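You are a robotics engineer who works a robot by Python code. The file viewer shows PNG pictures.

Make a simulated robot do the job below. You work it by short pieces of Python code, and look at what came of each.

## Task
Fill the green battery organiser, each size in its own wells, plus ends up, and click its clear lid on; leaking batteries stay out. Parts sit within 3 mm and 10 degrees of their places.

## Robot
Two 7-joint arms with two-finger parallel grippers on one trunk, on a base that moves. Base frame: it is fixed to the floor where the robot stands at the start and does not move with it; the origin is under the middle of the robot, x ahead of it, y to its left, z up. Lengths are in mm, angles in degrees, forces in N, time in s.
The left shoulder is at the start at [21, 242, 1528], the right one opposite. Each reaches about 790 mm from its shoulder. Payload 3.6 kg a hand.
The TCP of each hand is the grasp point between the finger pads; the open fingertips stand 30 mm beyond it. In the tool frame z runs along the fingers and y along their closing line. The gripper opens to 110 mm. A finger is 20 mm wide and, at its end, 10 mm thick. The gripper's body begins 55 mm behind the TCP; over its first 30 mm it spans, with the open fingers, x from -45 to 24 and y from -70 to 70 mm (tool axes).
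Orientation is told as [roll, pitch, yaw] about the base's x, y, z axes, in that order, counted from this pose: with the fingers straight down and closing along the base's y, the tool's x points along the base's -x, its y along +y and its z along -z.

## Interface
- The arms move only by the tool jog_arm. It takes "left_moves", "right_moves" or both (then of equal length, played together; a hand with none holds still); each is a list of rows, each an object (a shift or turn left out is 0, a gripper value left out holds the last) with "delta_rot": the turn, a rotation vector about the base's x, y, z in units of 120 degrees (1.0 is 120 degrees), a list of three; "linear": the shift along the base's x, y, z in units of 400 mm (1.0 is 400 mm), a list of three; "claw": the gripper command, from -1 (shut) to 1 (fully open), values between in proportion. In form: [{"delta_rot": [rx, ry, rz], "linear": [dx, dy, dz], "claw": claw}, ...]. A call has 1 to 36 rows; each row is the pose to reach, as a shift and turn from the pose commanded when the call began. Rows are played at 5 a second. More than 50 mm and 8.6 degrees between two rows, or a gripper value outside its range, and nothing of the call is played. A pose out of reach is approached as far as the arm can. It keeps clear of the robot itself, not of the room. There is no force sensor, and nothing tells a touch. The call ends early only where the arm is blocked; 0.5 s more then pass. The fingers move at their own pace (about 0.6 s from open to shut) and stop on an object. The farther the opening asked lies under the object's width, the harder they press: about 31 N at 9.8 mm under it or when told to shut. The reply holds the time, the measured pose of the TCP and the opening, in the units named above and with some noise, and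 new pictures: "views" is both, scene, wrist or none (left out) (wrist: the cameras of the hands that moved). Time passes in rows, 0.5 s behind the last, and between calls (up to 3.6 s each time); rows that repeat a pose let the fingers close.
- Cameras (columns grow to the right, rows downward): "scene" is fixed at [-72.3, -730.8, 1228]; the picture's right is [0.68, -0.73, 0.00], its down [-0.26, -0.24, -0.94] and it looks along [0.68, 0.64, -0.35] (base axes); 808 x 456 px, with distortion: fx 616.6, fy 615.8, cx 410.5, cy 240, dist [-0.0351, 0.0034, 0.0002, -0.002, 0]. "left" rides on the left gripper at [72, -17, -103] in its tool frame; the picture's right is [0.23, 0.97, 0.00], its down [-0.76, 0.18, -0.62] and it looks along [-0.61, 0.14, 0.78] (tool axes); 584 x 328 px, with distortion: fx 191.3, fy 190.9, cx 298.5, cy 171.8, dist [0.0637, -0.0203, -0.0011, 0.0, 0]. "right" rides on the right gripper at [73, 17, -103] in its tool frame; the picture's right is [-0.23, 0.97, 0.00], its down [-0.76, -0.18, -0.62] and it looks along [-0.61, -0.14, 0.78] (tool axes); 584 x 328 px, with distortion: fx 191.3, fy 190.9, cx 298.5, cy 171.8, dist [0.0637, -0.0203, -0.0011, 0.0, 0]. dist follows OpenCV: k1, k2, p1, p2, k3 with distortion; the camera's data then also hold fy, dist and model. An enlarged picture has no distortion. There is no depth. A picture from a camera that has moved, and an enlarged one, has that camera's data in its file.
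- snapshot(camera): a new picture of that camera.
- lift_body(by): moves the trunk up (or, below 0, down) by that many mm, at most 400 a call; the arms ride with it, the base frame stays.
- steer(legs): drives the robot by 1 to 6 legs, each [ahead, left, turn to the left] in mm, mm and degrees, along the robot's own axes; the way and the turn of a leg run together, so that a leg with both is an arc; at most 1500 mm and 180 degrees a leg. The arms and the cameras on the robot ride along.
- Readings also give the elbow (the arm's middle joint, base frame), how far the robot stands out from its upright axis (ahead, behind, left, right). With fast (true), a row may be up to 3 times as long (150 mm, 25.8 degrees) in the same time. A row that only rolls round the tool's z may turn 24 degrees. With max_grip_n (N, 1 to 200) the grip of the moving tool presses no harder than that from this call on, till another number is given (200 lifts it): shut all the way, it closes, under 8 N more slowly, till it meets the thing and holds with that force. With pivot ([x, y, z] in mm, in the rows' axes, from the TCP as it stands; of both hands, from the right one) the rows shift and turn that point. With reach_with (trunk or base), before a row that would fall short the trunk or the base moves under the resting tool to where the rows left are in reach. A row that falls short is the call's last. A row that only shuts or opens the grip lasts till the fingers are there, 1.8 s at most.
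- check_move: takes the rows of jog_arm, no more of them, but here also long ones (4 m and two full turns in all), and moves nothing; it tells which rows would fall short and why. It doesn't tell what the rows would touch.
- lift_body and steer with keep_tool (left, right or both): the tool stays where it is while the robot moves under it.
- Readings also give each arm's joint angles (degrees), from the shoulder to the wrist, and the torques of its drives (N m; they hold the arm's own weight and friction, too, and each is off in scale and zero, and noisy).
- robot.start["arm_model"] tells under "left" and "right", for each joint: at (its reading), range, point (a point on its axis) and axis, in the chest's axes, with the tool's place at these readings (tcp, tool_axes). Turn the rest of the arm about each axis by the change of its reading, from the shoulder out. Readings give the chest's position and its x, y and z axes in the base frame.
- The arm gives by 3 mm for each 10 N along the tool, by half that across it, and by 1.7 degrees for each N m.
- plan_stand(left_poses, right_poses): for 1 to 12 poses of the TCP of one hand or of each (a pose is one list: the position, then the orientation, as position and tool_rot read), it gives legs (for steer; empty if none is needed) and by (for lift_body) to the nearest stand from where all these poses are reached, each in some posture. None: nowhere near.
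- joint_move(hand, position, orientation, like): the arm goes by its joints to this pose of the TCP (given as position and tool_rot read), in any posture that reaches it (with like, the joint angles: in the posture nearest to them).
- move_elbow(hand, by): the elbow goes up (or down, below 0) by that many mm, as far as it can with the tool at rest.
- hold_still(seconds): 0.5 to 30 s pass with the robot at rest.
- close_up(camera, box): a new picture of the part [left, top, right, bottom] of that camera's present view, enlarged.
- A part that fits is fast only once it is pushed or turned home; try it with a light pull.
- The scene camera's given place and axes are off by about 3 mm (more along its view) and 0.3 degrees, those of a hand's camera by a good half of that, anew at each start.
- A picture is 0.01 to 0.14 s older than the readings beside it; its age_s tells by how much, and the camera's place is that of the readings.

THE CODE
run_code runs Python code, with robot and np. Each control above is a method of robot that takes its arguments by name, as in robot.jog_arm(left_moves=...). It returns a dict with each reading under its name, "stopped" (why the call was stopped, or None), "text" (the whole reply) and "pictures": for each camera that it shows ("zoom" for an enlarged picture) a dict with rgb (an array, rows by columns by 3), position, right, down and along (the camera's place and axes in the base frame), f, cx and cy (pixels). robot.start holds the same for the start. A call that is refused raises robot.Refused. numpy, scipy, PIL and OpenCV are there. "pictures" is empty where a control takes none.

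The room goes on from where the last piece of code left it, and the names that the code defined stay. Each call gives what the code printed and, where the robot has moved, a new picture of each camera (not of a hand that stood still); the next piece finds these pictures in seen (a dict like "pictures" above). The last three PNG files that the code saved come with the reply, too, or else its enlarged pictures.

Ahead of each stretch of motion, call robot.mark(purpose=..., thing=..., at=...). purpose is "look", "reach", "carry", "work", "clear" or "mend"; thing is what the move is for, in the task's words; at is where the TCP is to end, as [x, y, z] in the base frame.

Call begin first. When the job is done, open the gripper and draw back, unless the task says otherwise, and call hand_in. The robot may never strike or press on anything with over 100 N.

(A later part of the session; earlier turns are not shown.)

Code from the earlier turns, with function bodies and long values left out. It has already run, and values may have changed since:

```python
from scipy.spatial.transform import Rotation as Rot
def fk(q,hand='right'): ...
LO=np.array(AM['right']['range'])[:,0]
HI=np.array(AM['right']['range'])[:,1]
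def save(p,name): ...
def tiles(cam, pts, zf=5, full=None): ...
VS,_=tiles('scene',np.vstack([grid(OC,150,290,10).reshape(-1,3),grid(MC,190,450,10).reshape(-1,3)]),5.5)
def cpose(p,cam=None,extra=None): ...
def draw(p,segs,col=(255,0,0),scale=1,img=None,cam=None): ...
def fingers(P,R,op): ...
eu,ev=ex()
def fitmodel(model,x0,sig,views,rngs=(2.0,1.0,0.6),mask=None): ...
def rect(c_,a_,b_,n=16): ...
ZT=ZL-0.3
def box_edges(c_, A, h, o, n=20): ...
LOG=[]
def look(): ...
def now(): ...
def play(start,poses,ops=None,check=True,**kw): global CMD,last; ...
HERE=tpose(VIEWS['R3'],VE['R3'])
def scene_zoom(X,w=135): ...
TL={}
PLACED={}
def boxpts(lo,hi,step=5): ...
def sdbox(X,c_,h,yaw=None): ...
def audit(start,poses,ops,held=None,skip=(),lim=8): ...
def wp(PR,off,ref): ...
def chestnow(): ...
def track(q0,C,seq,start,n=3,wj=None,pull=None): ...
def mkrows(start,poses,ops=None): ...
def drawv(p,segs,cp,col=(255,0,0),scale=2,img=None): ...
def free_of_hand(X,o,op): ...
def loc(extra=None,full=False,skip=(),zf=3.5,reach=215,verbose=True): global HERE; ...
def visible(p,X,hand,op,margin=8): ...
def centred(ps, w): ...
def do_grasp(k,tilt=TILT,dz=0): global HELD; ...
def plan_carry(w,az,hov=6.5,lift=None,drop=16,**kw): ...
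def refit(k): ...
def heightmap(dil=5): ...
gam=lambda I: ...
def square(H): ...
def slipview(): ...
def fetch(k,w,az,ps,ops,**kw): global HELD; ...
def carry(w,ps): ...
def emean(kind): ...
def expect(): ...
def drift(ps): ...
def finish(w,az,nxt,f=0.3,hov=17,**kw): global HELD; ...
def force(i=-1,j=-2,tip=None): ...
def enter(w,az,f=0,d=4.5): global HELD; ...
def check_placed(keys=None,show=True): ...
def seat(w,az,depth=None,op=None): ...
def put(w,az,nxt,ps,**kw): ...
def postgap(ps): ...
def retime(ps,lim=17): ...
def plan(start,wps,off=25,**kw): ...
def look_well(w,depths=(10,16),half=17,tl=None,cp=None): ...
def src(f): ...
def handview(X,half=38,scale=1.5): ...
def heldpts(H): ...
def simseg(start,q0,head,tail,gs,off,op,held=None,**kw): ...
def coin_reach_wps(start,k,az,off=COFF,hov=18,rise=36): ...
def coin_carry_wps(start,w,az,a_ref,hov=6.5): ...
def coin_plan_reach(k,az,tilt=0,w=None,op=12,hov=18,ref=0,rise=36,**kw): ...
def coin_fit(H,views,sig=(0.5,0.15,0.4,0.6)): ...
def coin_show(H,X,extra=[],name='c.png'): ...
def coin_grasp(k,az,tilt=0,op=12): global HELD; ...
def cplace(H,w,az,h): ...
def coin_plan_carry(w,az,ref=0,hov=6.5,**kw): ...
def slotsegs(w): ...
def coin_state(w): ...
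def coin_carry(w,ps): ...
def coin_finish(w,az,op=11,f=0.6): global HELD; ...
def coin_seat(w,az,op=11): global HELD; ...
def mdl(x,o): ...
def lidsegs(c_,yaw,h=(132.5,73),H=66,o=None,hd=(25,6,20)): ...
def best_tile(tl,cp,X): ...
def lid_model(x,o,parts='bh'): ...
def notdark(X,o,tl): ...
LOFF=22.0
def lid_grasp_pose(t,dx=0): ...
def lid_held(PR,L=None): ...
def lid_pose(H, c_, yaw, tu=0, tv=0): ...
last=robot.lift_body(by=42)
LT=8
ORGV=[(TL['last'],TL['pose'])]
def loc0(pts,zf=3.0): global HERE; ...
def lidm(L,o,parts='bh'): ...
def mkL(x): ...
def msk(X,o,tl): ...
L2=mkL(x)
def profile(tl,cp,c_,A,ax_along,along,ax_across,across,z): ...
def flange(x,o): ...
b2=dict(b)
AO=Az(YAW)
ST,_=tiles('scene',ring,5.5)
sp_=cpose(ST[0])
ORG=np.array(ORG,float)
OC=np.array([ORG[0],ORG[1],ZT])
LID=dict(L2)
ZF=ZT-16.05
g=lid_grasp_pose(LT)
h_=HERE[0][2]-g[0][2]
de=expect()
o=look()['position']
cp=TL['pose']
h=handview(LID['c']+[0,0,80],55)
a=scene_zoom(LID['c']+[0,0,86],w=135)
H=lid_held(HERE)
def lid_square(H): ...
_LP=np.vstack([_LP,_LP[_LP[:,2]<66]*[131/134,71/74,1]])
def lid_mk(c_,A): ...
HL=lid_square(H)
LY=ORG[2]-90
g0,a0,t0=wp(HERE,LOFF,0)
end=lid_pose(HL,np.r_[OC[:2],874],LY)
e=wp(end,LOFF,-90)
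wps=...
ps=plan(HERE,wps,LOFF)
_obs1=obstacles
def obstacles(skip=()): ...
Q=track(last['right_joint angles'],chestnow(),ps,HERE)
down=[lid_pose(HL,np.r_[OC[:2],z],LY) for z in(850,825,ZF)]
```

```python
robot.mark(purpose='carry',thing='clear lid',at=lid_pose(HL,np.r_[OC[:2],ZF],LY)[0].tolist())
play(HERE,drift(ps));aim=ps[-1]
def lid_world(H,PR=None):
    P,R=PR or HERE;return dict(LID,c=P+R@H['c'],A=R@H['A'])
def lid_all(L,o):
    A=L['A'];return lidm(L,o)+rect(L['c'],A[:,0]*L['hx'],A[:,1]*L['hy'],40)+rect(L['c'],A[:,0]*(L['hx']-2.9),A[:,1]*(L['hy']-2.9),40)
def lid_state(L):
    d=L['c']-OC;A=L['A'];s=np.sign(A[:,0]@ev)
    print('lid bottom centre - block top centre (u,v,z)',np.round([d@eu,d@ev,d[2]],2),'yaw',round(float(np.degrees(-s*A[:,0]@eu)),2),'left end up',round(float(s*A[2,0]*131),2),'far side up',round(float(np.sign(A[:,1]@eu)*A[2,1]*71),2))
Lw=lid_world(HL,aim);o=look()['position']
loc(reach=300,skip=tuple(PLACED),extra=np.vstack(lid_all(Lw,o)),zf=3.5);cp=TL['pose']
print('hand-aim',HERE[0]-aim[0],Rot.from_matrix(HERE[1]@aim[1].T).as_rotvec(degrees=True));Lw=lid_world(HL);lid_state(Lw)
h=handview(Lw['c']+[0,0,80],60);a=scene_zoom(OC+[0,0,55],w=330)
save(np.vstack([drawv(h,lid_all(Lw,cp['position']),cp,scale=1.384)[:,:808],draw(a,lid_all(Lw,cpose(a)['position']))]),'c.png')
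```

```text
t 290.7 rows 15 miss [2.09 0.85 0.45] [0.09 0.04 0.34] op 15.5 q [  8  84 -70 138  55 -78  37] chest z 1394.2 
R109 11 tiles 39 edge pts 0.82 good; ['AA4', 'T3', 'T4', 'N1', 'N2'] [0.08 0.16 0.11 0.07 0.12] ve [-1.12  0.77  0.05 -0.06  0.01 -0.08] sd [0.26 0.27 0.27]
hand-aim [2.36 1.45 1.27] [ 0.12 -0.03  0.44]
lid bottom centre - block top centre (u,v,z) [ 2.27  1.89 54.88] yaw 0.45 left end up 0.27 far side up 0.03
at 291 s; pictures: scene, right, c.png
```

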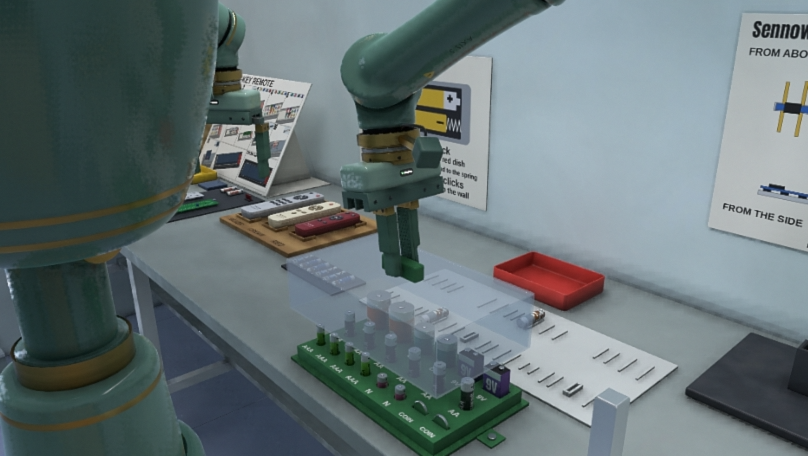

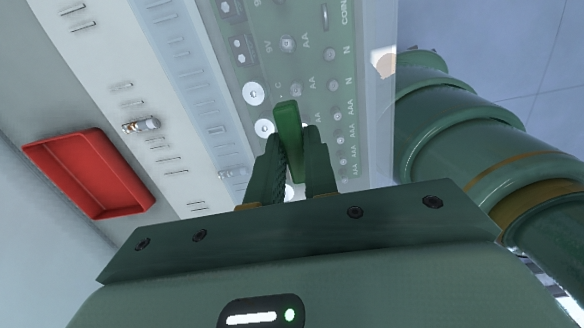

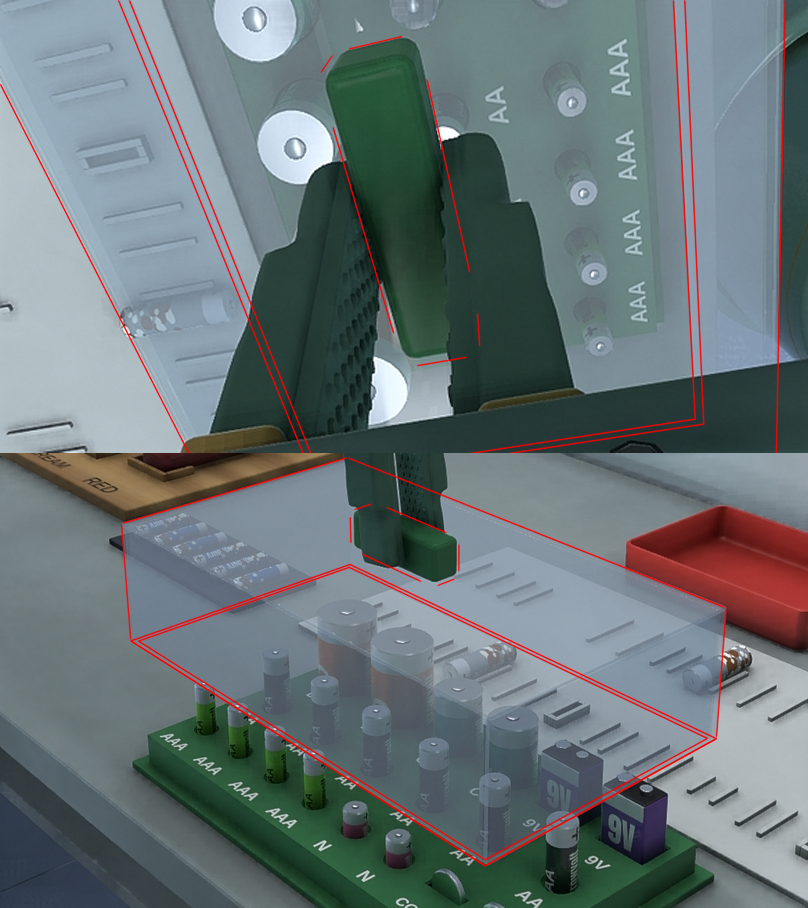

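```python
def rounded(c_,A,h,r_,o,n=14):
    out=[]
    for s in box_edges(c_,A,np.array(h)-r_,o,n):
        t=s[-1]-s[0];nn=np.cross(t,s-o);nn/=np.linalg.norm(nn,axis=1)[:,None];nn*=np.sign(((s-c_)*nn).sum(1))[:,None];out.append(s+r_*nn)
    return out
def lid_edges(L,o,hand):
    A=L['A'];up=A[:,2];s=box_edges(L['c']+up*L['H']/2,A,np.array([L['hx'],L['hy'],L['H']/2]),o,n=50)
    s+=rounded(L['c']+up*(L['H']+L['hh']/2),A,[L['hl'],L['hw'],L['hh']/2],L.get('hr',3.0),o)
    if hand: s+=rect(L['c'],A[:,0]*(L['hx']-L.get('wall',2.9)),A[:,1]*(L['hy']-L.get('wall',2.9)),50)
    return s
def lid_fit(H,sig=(1,0.3,1,0.15,0.6,0.2),dims=False,rngs=(1.8,0.9,0.5),zmin=None,show=True):
    Lw=lid_world(H);so=cpose(VS[0])['position'];cp=TL['pose'];hv=TL['last']
    st,_=tiles('scene',np.vstack(lid_edges(Lw,so,False)),5.0)
    def mkH(x):
        piv=H['c']+H['A'][:,2]*77;R=Rot.from_rotvec(x[3:6],degrees=True).as_matrix();return piv+R@(H['c']-piv)+x[:3],R@H['A']
    def mk(x):
        c_,A=mkH(x);L=lid_world(dict(c=c_,A=A))
        if dims: L.update(hx=LID['hx']+x[6],hy=LID['hy']+x[7],H=LID['H']+x[8],wall=LID.get('wall',2.9)+x[9],hl=LID['hl']+x[10],hh=LID['hh']+x[11],hr=LID.get('hr',3.0)+x[12])
        return L
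    def m_(X,o,tl):
        if not free_of_hand(X,o,16): return False
        return True
    n=13 if dims else 6;sg=list(sig)+([.4,.4,.4,.3,.5,.5,.7] if dims else [])
    x,q=fitmodel(lambda x,o:lid_edges(mk(x),o,o[2]<1200),np.zeros(n),sg,[(hv,cp),(st,None)],rngs,mask=m_);print('lid fit',x,q)
    L=mk(x);lid_state(L);TL['st']=st;return lid_mk(*mkH(x)),L
H2,L2=lid_fit(HL,dims=True)
ims=[]
for X in(L2['c']+L2['A']@[134,74,8],L2['c']+L2['A']@[134,-74,8],L2['c']+L2['A']@[-134,-74,8],L2['c']+[0,0,76]):
    a=scene_zoom(X,w=135);ims.append(draw(a,lid_edges(L2,cpose(a)['position'],False)))
save(np.vstack([np.hstack(ims[:2]),np.hstack(ims[2:])]),'c.png')
h=handview(L2['c']+[0,0,80],50);save(drawv(h,lid_edges(L2,cp['position'],True),cp,scale=2),'d.png')
```

```text
lid fit [ 0.46  0.15  0.42 -0.15  0.11 -0.23  0.03 -0.43  0.8  -0.18 -0.15  0.39  0.39] (418, 0.94)
lid bottom centre - block top centre (u,v,z) [ 1.89  1.22 54.52] yaw 0.65 left end up 0.01 far side up -0.19
at 291 s; pictures: c.png, d.png
```

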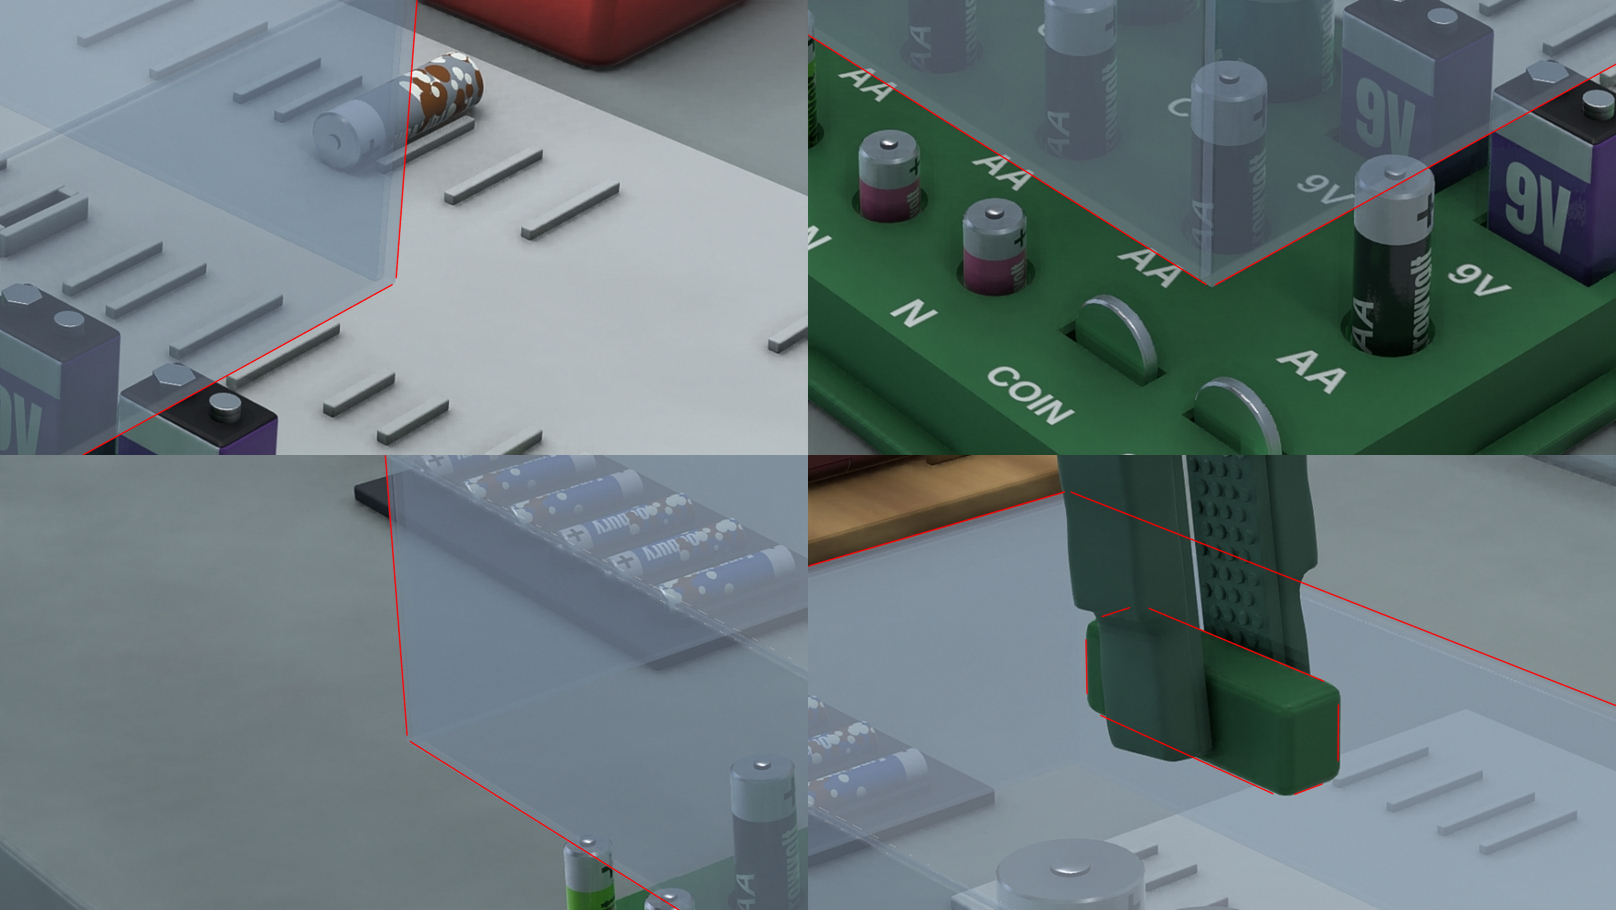

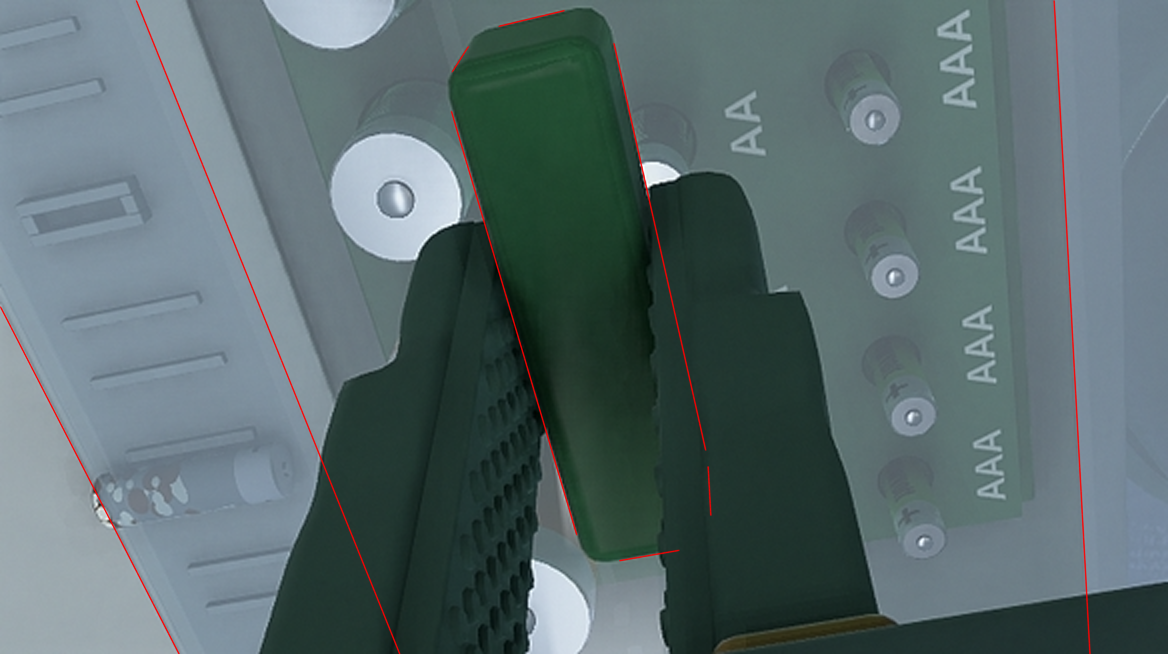

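```python
LID.update(hx=133.8,hy=73.6,H=67.2,wall=2.7,hl=29.9,hh=20.3,hr=3.4)
HL=H2;TU,TV=0.5,-0.9
def lp(z,off=0,k=0):
    # z: height of the lid's rim centre above the block's top; off: shift along both table axes; k: share of the lead tilt
    return lid_pose(HL,OC+off*(eu+ev)+[0,0,z],LY,TU*k,TV*k)
Lw=lid_world(HL,lp(4.75,-1.3,1));lid_state(Lw)
ps=[lp(53,-0.2,0.1),lp(47,-0.4,0.3),lp(37,-0.6,0.6),lp(26,-0.9,0.9),lp(16,-1.1,1),lp(9,-1.3,1),lp(5.8,-1.3,1),lp(4.75,-1.3,1)]
audit(HERE,ps,16,HL,lim=7);aim=ps[-1]
robot.mark(purpose='carry',thing='clear lid',at=lp(ZF-ZT)[0].tolist())
play(HERE,ps)
def lid_look(aim,sig=(0.4,0.2,0.4,0.1,0.25,0.12),name='c.png'):
    Lw=lid_world(HL,aim);o=look()['position']
    loc(reach=300,skip=tuple(PLACED),extra=np.vstack(lid_all(Lw,o)),zf=3.5)
    print('hand-aim',HERE[0]-aim[0],Rot.from_matrix(HERE[1]@aim[1].T).as_rotvec(degrees=True),'force',force(tip=np.array([0,0,25.]))[0]);lid_state(lid_world(HL))
    H2,L2=lid_fit(HL,sig=sig);ims=[]
    for X in(L2['c']+L2['A']@[134,74,4],L2['c']+L2['A']@[120,-64,14],L2['c']+L2['A']@[-134,-74,4]):
        a=scene_zoom(X,w=135);a=dict(a);a['rgb']=np.clip(255*(a['rgb']/190.)**0.85,0,255).astype(np.uint8);ims.append(a['rgb']);
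    ims.append(draw(a,lid_edges(L2,cpose(a)['position'],False)))
    save(np.vstack([np.hstack(ims[:2]),np.hstack(ims[2:])]),name);return H2,L2
H2,L2=lid_look(aim)
```

```text
lid bottom centre - block top centre (u,v,z) [-1.3  -1.3   4.75] yaw 0.01 left end up 1.14 far side up 1.12
rows 8 d 271 311 close: {('held', 'D1'): (3.9, 7), ('held', 'D2'): (4.0, 8), ('held', 'org'): (3.4, 8)}
t 292.7 rows 8 miss [-2.58 -1.63 -1.08] [ 0.01  0.16 -0.45] op 15.5 q [  5  78 -73 129  47 -74  37] chest z 1394.2 
R110 9 tiles 77 edge pts 0.92 good; ['T3', 'T4', 'N1', 'N2'] [0.09 0.06 0.05 0.08] ve [ 0.31 -0.26 -0.59  0.02  0.06 -0.02] sd [0.22 0.21 0.14]
hand-aim [-2.6  -1.85 -0.28] [-0.03  0.22 -0.42] force [-0.    0.22 -1.82]
lid bottom centre - block top centre (u,v,z) [-4.11 -3.5   4.47] yaw -0.42 left end up 1.02 far side up 0.85
lid fit [ 0.01  0.1   0.3   0.09 -0.11 -0.11] (410, 0.85)
lid bottom centre - block top centre (u,v,z) [-4.1  -3.4   4.18] yaw -0.3 left end up 1.27 far side up 0.95
at 293 s; pictures: scene, right, c.png
```

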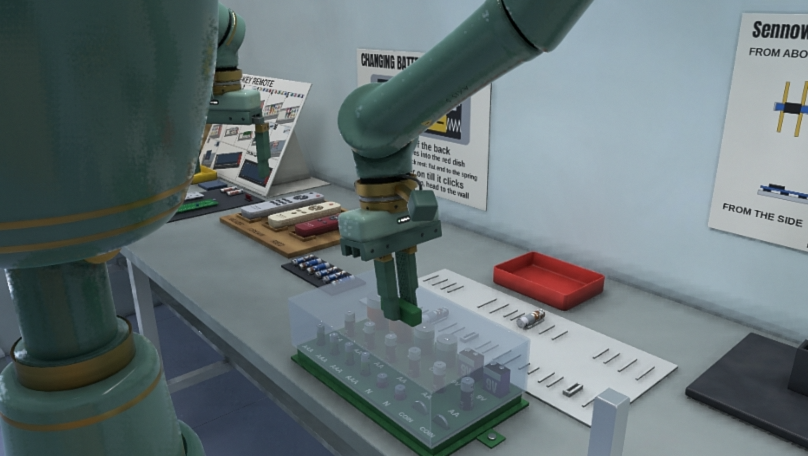

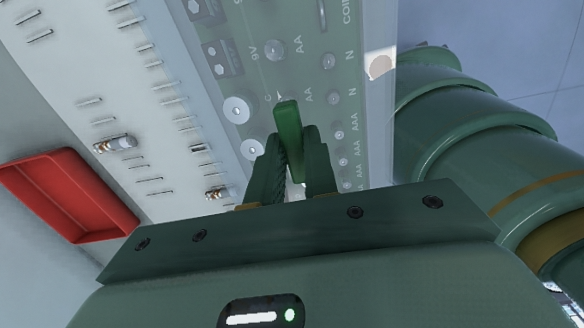

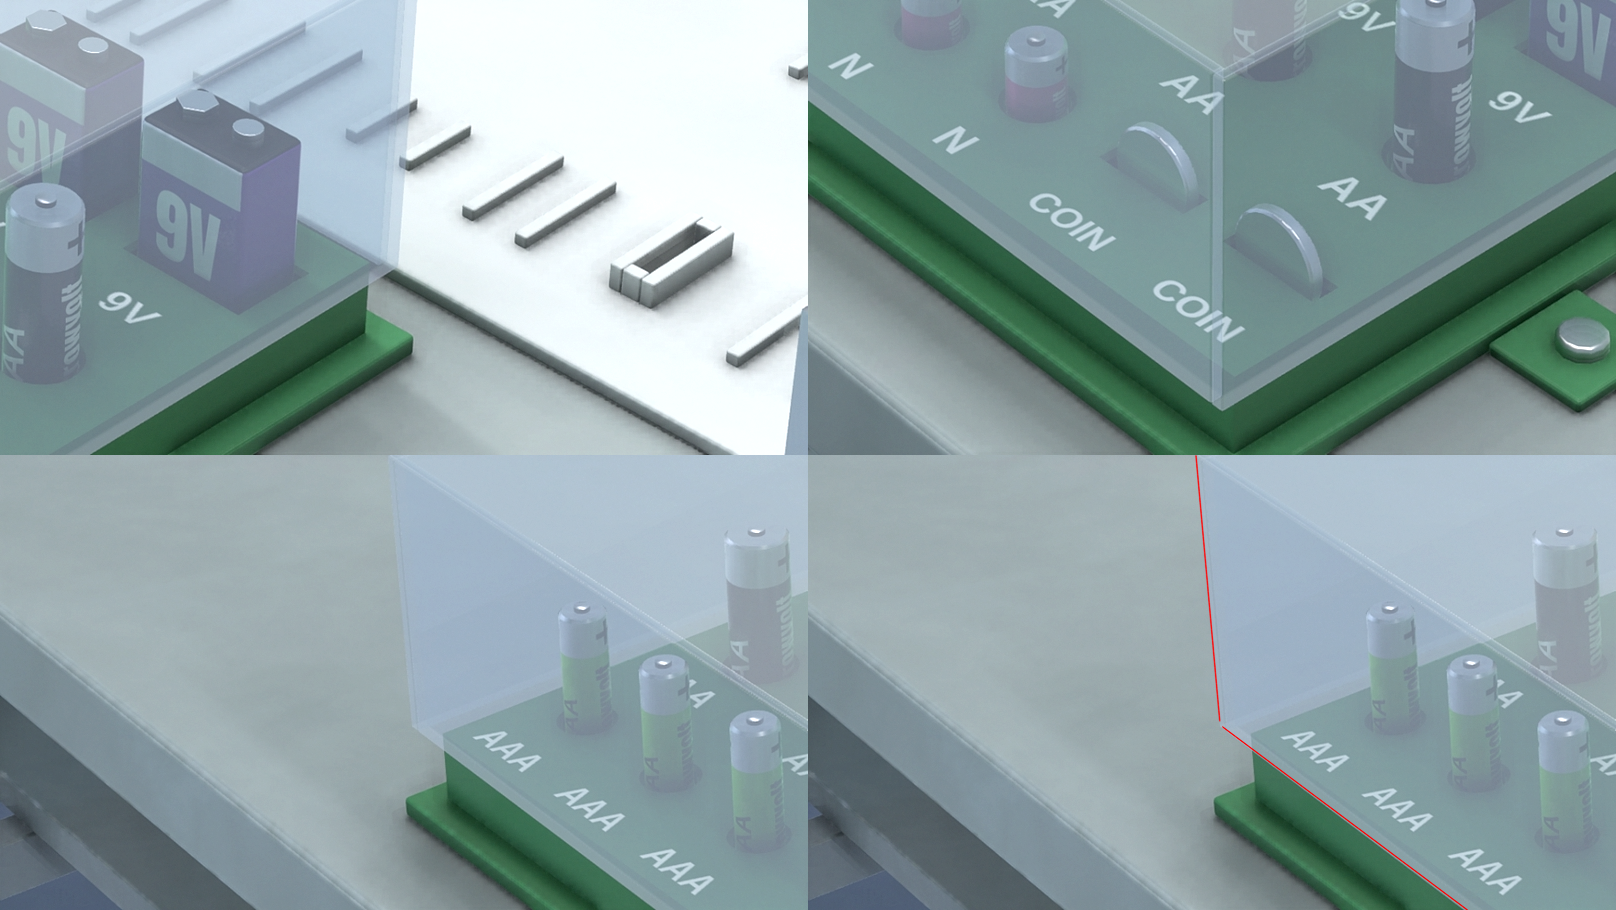

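```python
for l in LOG[-14:]:
    if 'true' in l and l.get('cmd') is not None:
        print(round(l['t'],1),'true-cmd',l['true'][0]-l['cmd'][0],Rot.from_matrix(l['true'][1]@l['cmd'][1].T).as_rotvec(degrees=True),'read-true',l['read'][0]-l['true'][0],np.round(l['q']).astype(int))
    else: print(round(l['t'],1),'-')
print(emean('pick'))
```

```text
259.6 true-cmd [-1.67 -0.75  1.19] [-0.17 -0.35 -0.2 ] read-true [ 0.08 -0.07 -1.14] [ 14  82 -91 106  -2 -45 148]
266.6 true-cmd [-1.97  1.18 -0.83] [-0.14  0.18  0.1 ] read-true [-0.07 -0.15 -0.07] [ -22   58  -89   88  -55 -109    5]
268.1 true-cmd [-1.78  0.25 -0.1 ] [0.03 0.36 0.08] read-true [-0.45 -0.18  0.61] [ -22   56  -88   85  -56 -108    6]
269.4 true-cmd [-1.51 -0.48 -0.43] [-0.12  0.19  0.09] read-true [-0.09 -0.03  0.3 ] [ -21   55  -88   83  -56 -108    7]
273.2 true-cmd [-1.38  0.77  0.69] [0.41 0.17 0.  ] read-true [-0.34 -0.5   0.31] [  -3   89  -62   89  105  -31 -143]
274.8 true-cmd [-0.92  1.37  0.64] [-0.01  0.15  0.03] read-true [ 0.36 -0.29 -0.97] [  -3   85  -62   86  102  -33 -141]
278.3 true-cmd [-0.76  1.14 -0.54] [ 0.   -0.09  0.22] read-true [-0.65 -0.6   0.8 ] [  9  86 -96 124  12 -44  47]
279.7 true-cmd [-0.54  0.86  0.35] [-0.16 -0.2  -0.06] read-true [-0.36  0.04 -1.72] [  8  85 -96 122  11 -43  48]
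281.0 true-cmd [-0.33  0.45 -0.34] [ 0.37 -0.36  0.15] read-true [-0.3  -0.13  0.04] [  8  84 -96 121  10 -42  48]
282.2 true-cmd [-1.07  0.21  0.59] [0. 0. 0.] read-true [ 0.53 -0.43  0.53] [-11  84 -76 121  13 -42  43]
285.8 true-cmd [-1.35 -0.4   1.41] [-0.27  0.06 -0.14] read-true [ 0.65 -0.52 -0.5 ] [ 52  21 -63  47  72 -81 -97]
287.4 true-cmd [-2.35  0.08  0.54] [ 0.05 -0.02 -0.38] read-true [ 1.07 -0.46  0.13] [  52   18  -63   39   70  -75 -102]
290.7 true-cmd [1.16 1.65 1.96] [ 0.1  -0.08  0.06] read-true [-1.17 -0.1   0.07] [  8  84 -70 138  55 -78  37]
292.7 true-cmd [-1.44 -0.2   1.68] [ 0.06  0.14 -0.36] read-true [1.22 0.63 0.19] [  5  78 -73 129  47 -74  37]
[-1.01  0.28  0.84]
at 293 s; pictures: none, as the robot has not moved
```

```python
HL=H2;de=expect();print(de)
ps=[lp(3.6,-1.6,1),lp(2.2,-1.3,1),lp(0.7,-1.3,1),lp(-0.2,-1.2,1),lp(-0.5,0.2,1),lp(-1.0,1.3,1),lp(-2.6,1.3,0.7),lp(-4.2,0.7,0.25),lp(-5.5,0,0)];aim=ps[-1]
robot.mark(purpose='carry',thing='clear lid',at=lp(ZF-ZT)[0].tolist())
play(HERE,[(p-de,r_) for p,r_ in ps],check=False)
H2,L2=lid_look(aim)
```

```text
[ 0.11  0.12 -0.21]
t 294.8 rows 9 miss [ 1.33 -0.03 -1.14] [-0.15 -0.19  0.23] op 15.5 q [  6  75 -72 126  50 -74  35] chest z 1394.2 
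R111 9 tiles 110 edge pts 0.95 good; ['T3', 'T4', 'N1', 'N2'] [0.15 0.02 0.04 0.1 ] ve [-0.07  0.55 -0.62 -0.04  0.05 -0.01] sd [0.21 0.19 0.13]
hand-aim [0.74 1.01 0.17] [-0.12 -0.17  0.23] force [-0.38 -0.9   0.4 ]
lid bottom centre - block top centre (u,v,z) [ 0.96  0.9  -5.32] yaw 0.23 left end up -0.23 far side up 0.22
lid fit [ 0.12 -0.08  0.18 -0.01 -0.14 -0.03] (392, 0.83)
lid bottom centre - block top centre (u,v,z) [ 1.02  0.94 -5.48] yaw 0.26 left end up 0.09 far side up 0.2
at 295 s; pictures: scene, right, c.png
```

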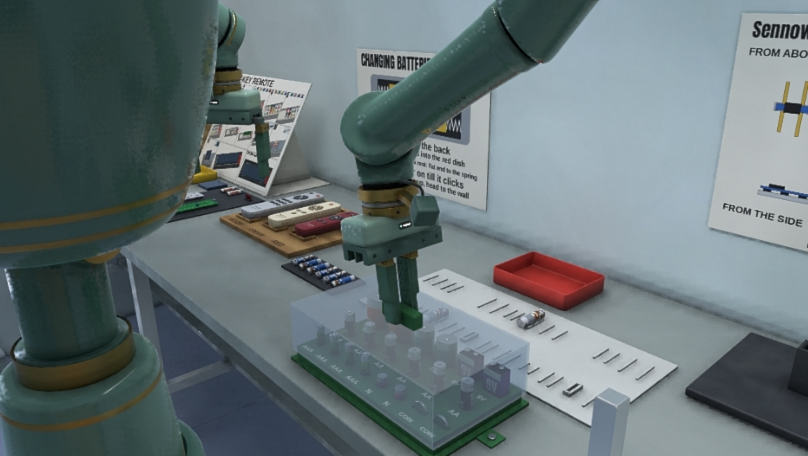

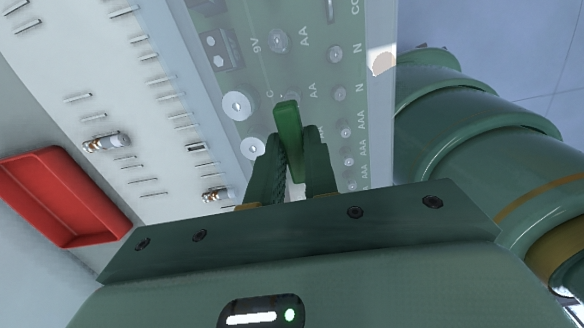

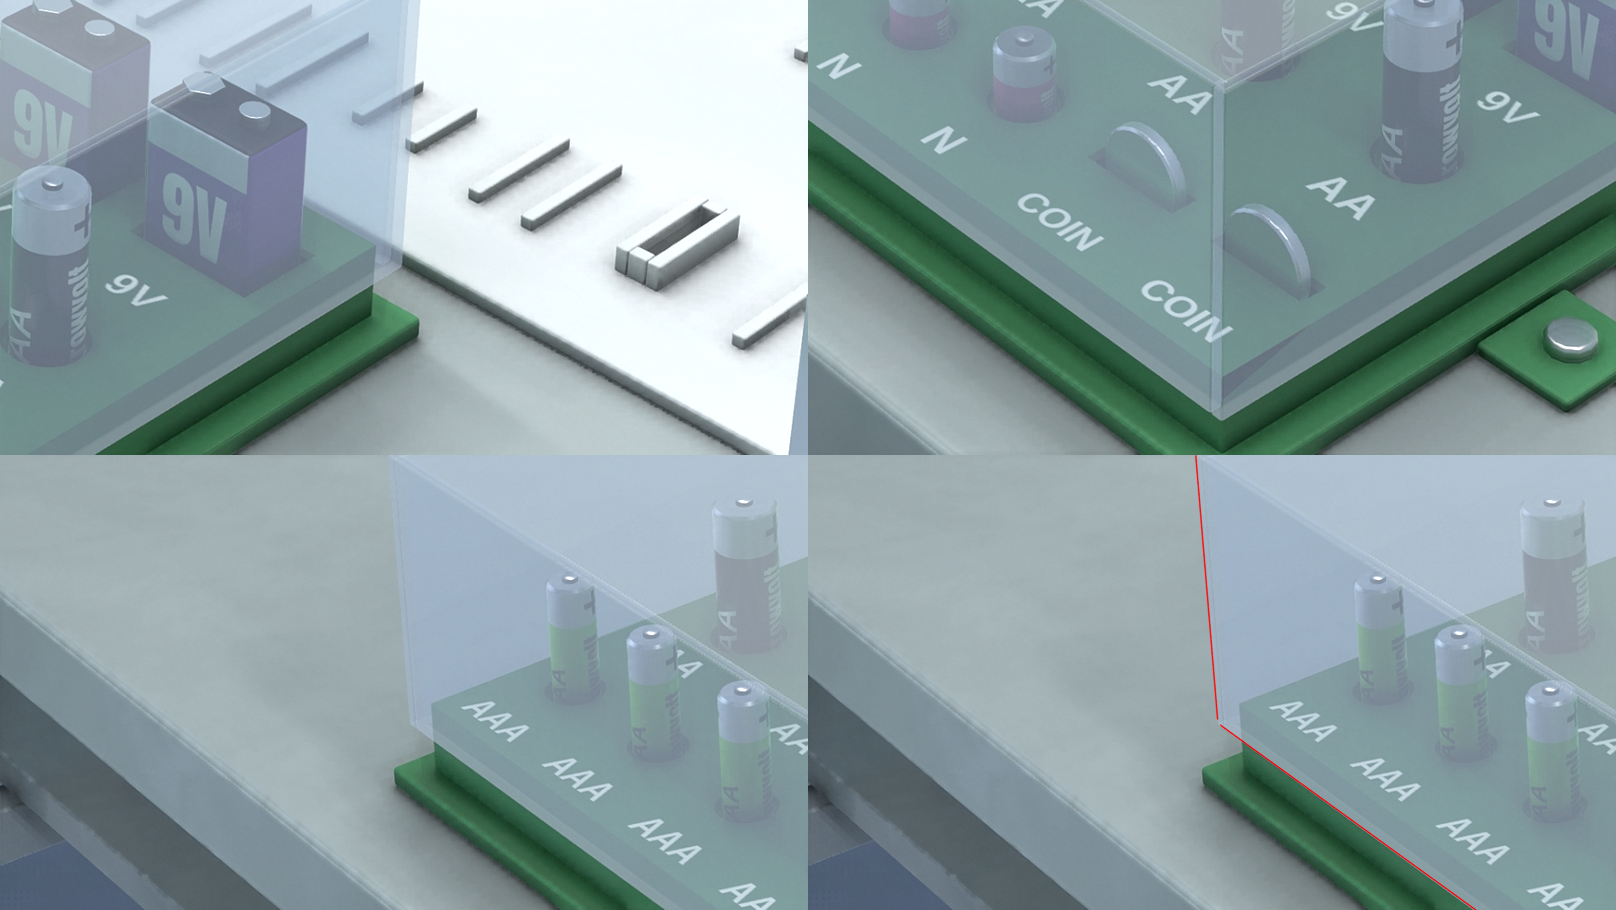

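```python
HL=H2;de=expect();D=ZF-ZT
def over(x):
    P,R=lp(D);return P-np.array([0,0,x])-ev*0.07*x,R
ps=[lp(-8,0.2),lp(-11.5),lp(-14.5),over(1),over(3.5),over(6),over(8),over(8)];aim=ps[-1]
robot.mark(purpose='work',thing='clear lid',at=lp(D)[0].tolist())
play(HERE,[(p-de,r_) for p,r_ in ps],check=False);print(last['text'][:300])
PRESS_CMD=aim
H2,L2=lid_look(aim,sig=(0.5,0.2,1.0,0.1,0.4,0.12))
```

```text
t 296.5 rows 8 miss [-0.41  0.58  8.29] [ 0.1   0.02 -0.22] op 15.5 q [  5  74 -72 124  49 -73  34] chest z 1393.3 
clock: 296.5
left_position: [427.3, 130.2, 1016.7]
left_tool_rot: [0.0, 0.0, 30.1]
left_opening: 109.8
left_joint angles: [74.1, 7.1, -105.2, 93.4, 97.1, -88.7, 117.2]
left_joint torques: [14.43, -1.87, 6.35, 1.52, -0.04, 0.07, 0.02]
left_elbow: [272.0, 358.3, 1292.8]
right_position: [397.4, -272.0,
R112 7 tiles 124 edge pts 0.9 good; ['T3', 'T4', 'N1', 'N2'] [0.06 0.04 0.03 0.09] ve [-0.83 -0.53 -0.51 -0.    0.03 -0.09] sd [0.2  0.19 0.12]
hand-aim [-0.2   0.1   8.71] [ 0.03  0.   -0.14] force [ 0.67 -3.58 23.94]
lid bottom centre - block top centre (u,v,z) [ -0.23  -0.42 -15.35] yaw -0.14 left end up 0.07 far side up -0.01
lid fit [-0.11  0.02 -0.09  0.02 -0.02  0.03] (373, 0.88)
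lid bottom centre - block top centre (u,v,z) [ -0.22  -0.28 -15.27] yaw -0.16 left end up 0.11 far side up 0.03
at 297 s; pictures: scene, right, c.png
```

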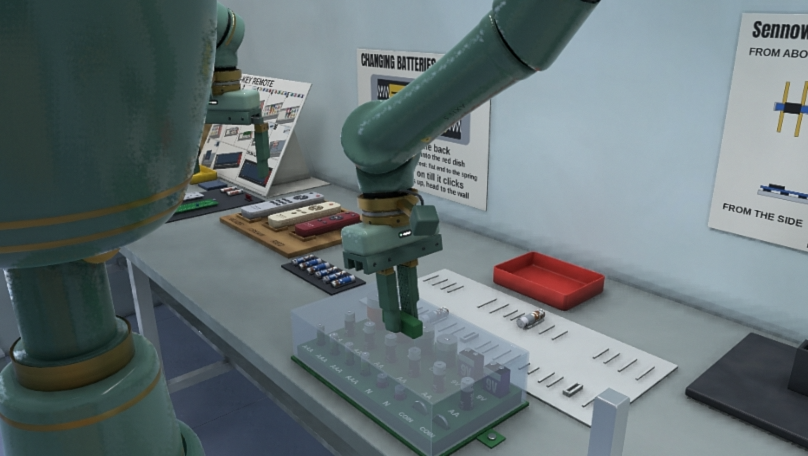

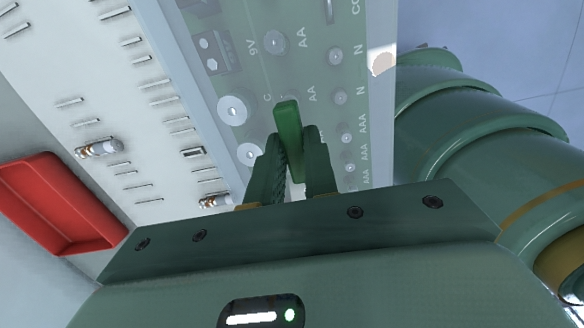

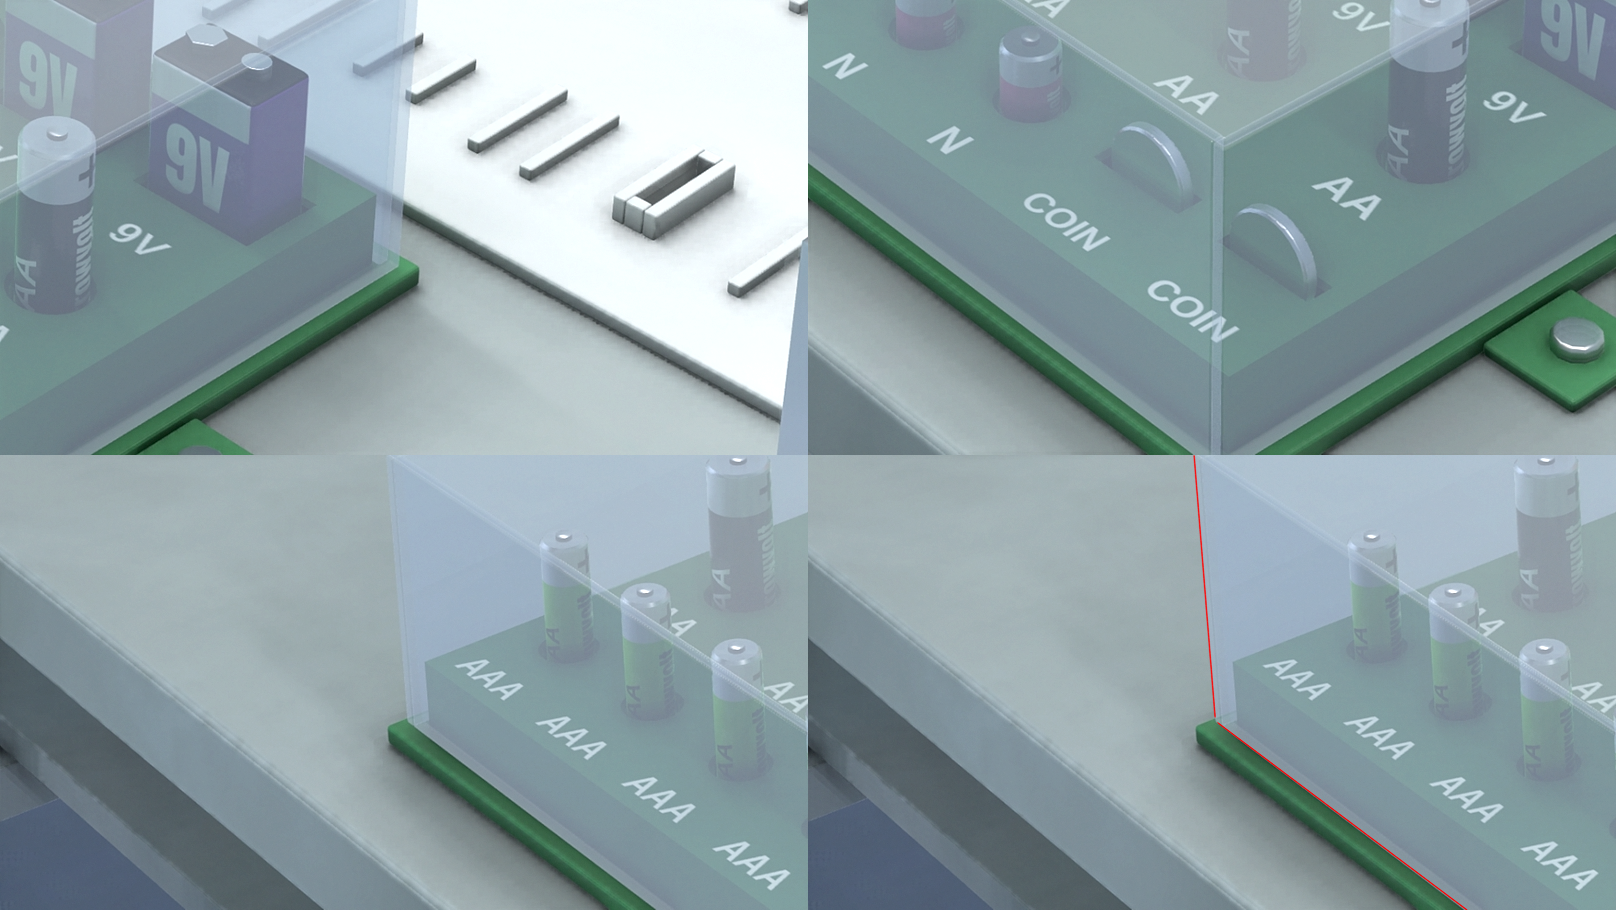

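```python
Z_PRESS=L2['c'][2];H_PRESS=HERE;gapz=HERE[0][2]-PRESS_CMD[0][2];x0=8-gapz
ps=[over(x0+x) for x in(5,1.2,-1.2,-2.3,-2.3)];aim=ps[-1]
robot.mark(purpose='work',thing='clear lid',at=HERE[0].tolist())
play(PRESS_CMD,ps,check=False);PULL_CMD=aim
H2,L2=lid_look(aim,sig=(0.5,0.2,1.0,0.1,0.4,0.12))
print('lid rose',L2['c'][2]-Z_PRESS,'hand rose',HERE[0][2]-H_PRESS[0][2],'force vs free',force(-1,-3,tip=np.array([0,0,25.]))[0],force(-1,-4,tip=np.array([0,0,25.]))[0])
```

```text
t 297.6 rows 5 miss [-0.34 -0.08 -2.47] [ 0.08  0.09 -0.21] op 15.5 q [  5  74 -72 125  49 -74  35] chest z 1394.1 
R113 7 tiles 121 edge pts 0.95 good; ['T3', 'T4'] [0.06 0.12] ve [-0.66 -0.5  -0.3   0.01  0.   -0.06] sd [0.22 0.19 0.15]
hand-aim [-0.29 -0.52 -2.43] [ 0.01  0.03 -0.13] force [ -1.25   1.73 -24.65]
lid bottom centre - block top centre (u,v,z) [ -0.3   -0.31 -15.48] yaw -0.12 left end up 0.03 far side up -0.04
lid fit [ 0.06  0.03 -0.21  0.05 -0.04  0.06] (376, 0.84)
lid bottom centre - block top centre (u,v,z) [ -0.26  -0.29 -15.27] yaw -0.18 left end up 0.11 far side up 0.03
lid rose 0.006749074318577186 hand rose -0.13305706464780087 force vs free [-0.53 -1.89 -0.75] [-0.92 -2.79 -0.34]
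at 298 s; pictures: scene, c.png
```

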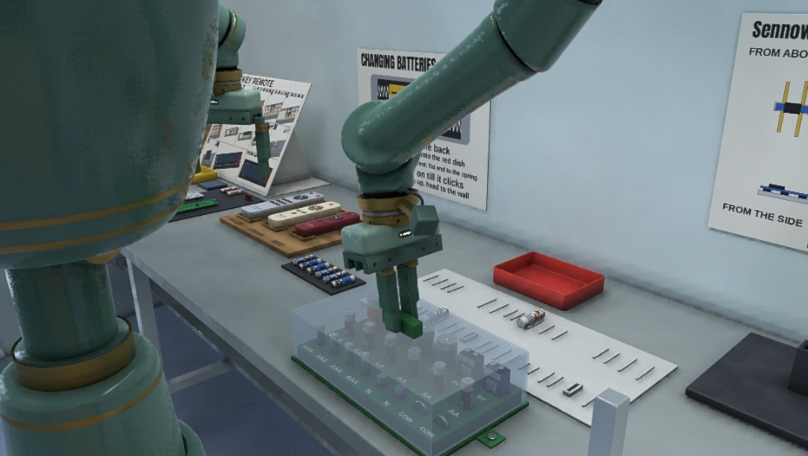

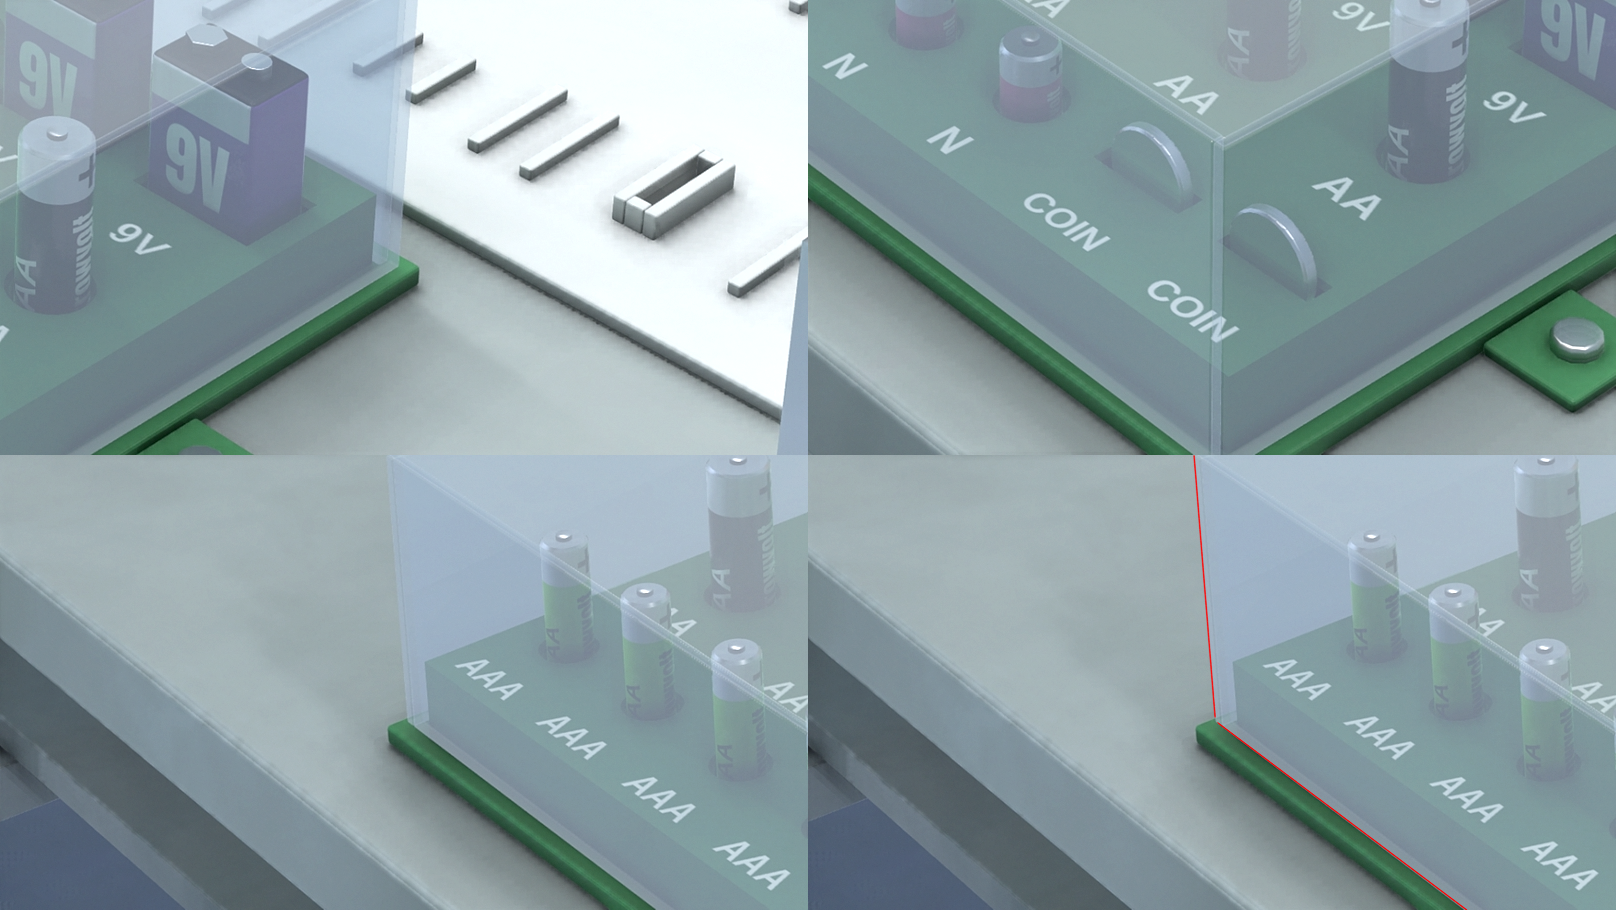

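```python
for l in LOG[-5:]: print(round(l['t'],1),np.round(l['q'],1),np.round(l['tq'],2),'true-cmd',l['true'][0]-l['cmd'][0])
C=chestnow();p,r_,pts,axs=fk(LOG[-1]['q']);tip=p+r_@np.array([0,0,25.]);J=np.cross(axs,tip-pts)@C[1].T/1000;print('Nm per N (x,y,z)');print(J.round(3))
s=robot.snapshot(camera='right');print([k for k in s if k not in('pictures',)]);print(s['text'][:400])
```

```text
290.7 [  7.8  84.1 -70.5 137.8  55.1 -78.   36.9] [ 1.97  9.3   2.15  3.26  0.05 -0.05 -0.02] true-cmd [1.16 1.65 1.96]
292.7 [  4.6  77.6 -72.6 129.1  47.  -73.6  37.4] [ 2.56  9.8   2.27  3.46  0.11 -0.12 -0.01] true-cmd [-1.44 -0.2   1.68]
294.8 [  5.8  75.4 -72.2 126.5  49.5 -74.5  35. ] [ 3.03  9.1   2.36  3.72 -0.02 -0.03  0.03] true-cmd [-0.59  0.93  1.64]
296.5 [  5.4  74.3 -72.3 124.3  48.8 -73.   34.3] [ 1.36  3.6   0.64 -0.38 -0.16  1.28 -0.16] true-cmd [-0.88  0.89 10.15]
297.6 [  5.4  74.2 -72.3 124.6  48.8 -73.5  34.6] [ 3.65  9.11  3.35  4.23 -0.14  0.28 -0.12] true-cmd [-0.97  0.28 -0.99]
Nm per N (x,y,z)
[[ 0.44  0.26  0.09]
 [ 0.25 -0.45  0.12]
 [ 0.41  0.22  0.08]
 [-0.23  0.33  0.17]
 [-0.19 -0.03  0.01]
 [-0.09  0.16 -0.02]
 [ 0.    0.   -0.  ]]
['stopped', 'text', 'taken']
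taken
at 298 s; pictures: none, as the robot has not moved
```

```python
ps=[over(x0+x) for x in(-3.2,-3.8,-3.8)];aim=ps[-1]
robot.mark(purpose='work',thing='clear lid',at=HERE[0].tolist())
play(PULL_CMD,ps,check=False);PULL_CMD=aim
H2,L2=lid_look(aim,sig=(0.5,0.2,1.0,0.1,0.4,0.12))
print('lid rose',L2['c'][2]-Z_PRESS,'hand rose',HERE[0][2]-H_PRESS[0][2],'force vs free',force(-1,-4,tip=np.array([0,0,25.]))[0],force(-1,-5,tip=np.array([0,0,25.]))[0],np.round(LOG[-1]['tq'],2))
```

```text
t 298.4 rows 3 miss [-0.46 -0.51  0.31] [-0.01  0.19 -0.08] op 15.5 q [  6  75 -72 125  49 -74  35] chest z 1394.3 
R114 9 tiles 111 edge pts 0.95 good; ['AA4', 'T3', 'T4', 'N1', 'N2'] [0.05 0.04 0.04 0.05 0.07] ve [-0.71  0.66  0.68 -0.01  0.02 -0.03] sd [0.2  0.19 0.13]
hand-aim [-0.02  0.06 -0.02] [-0.    0.15  0.02] force [0.66 2.18 0.6 ]
lid bottom centre - block top centre (u,v,z) [ -0.29   0.34 -11.56] yaw 0.02 left end up -0.04 far side up -0.19
lid fit [-0.25 -0.01 -0.14  0.08  0.07  0.04] (383, 0.89)
lid bottom centre - block top centre (u,v,z) [ -0.17   0.52 -11.45] yaw -0.01 left end up -0.2 far side up -0.08
lid rose 3.8195864428474806 hand rose 3.784976598424578 force vs free [ 0.13  0.28 -0.17] [-0.26 -0.62  0.24] [ 2.21 10.02  2.63  3.6   0.01  0.01  0.  ]
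at 298 s; pictures: scene, right, c.png
```

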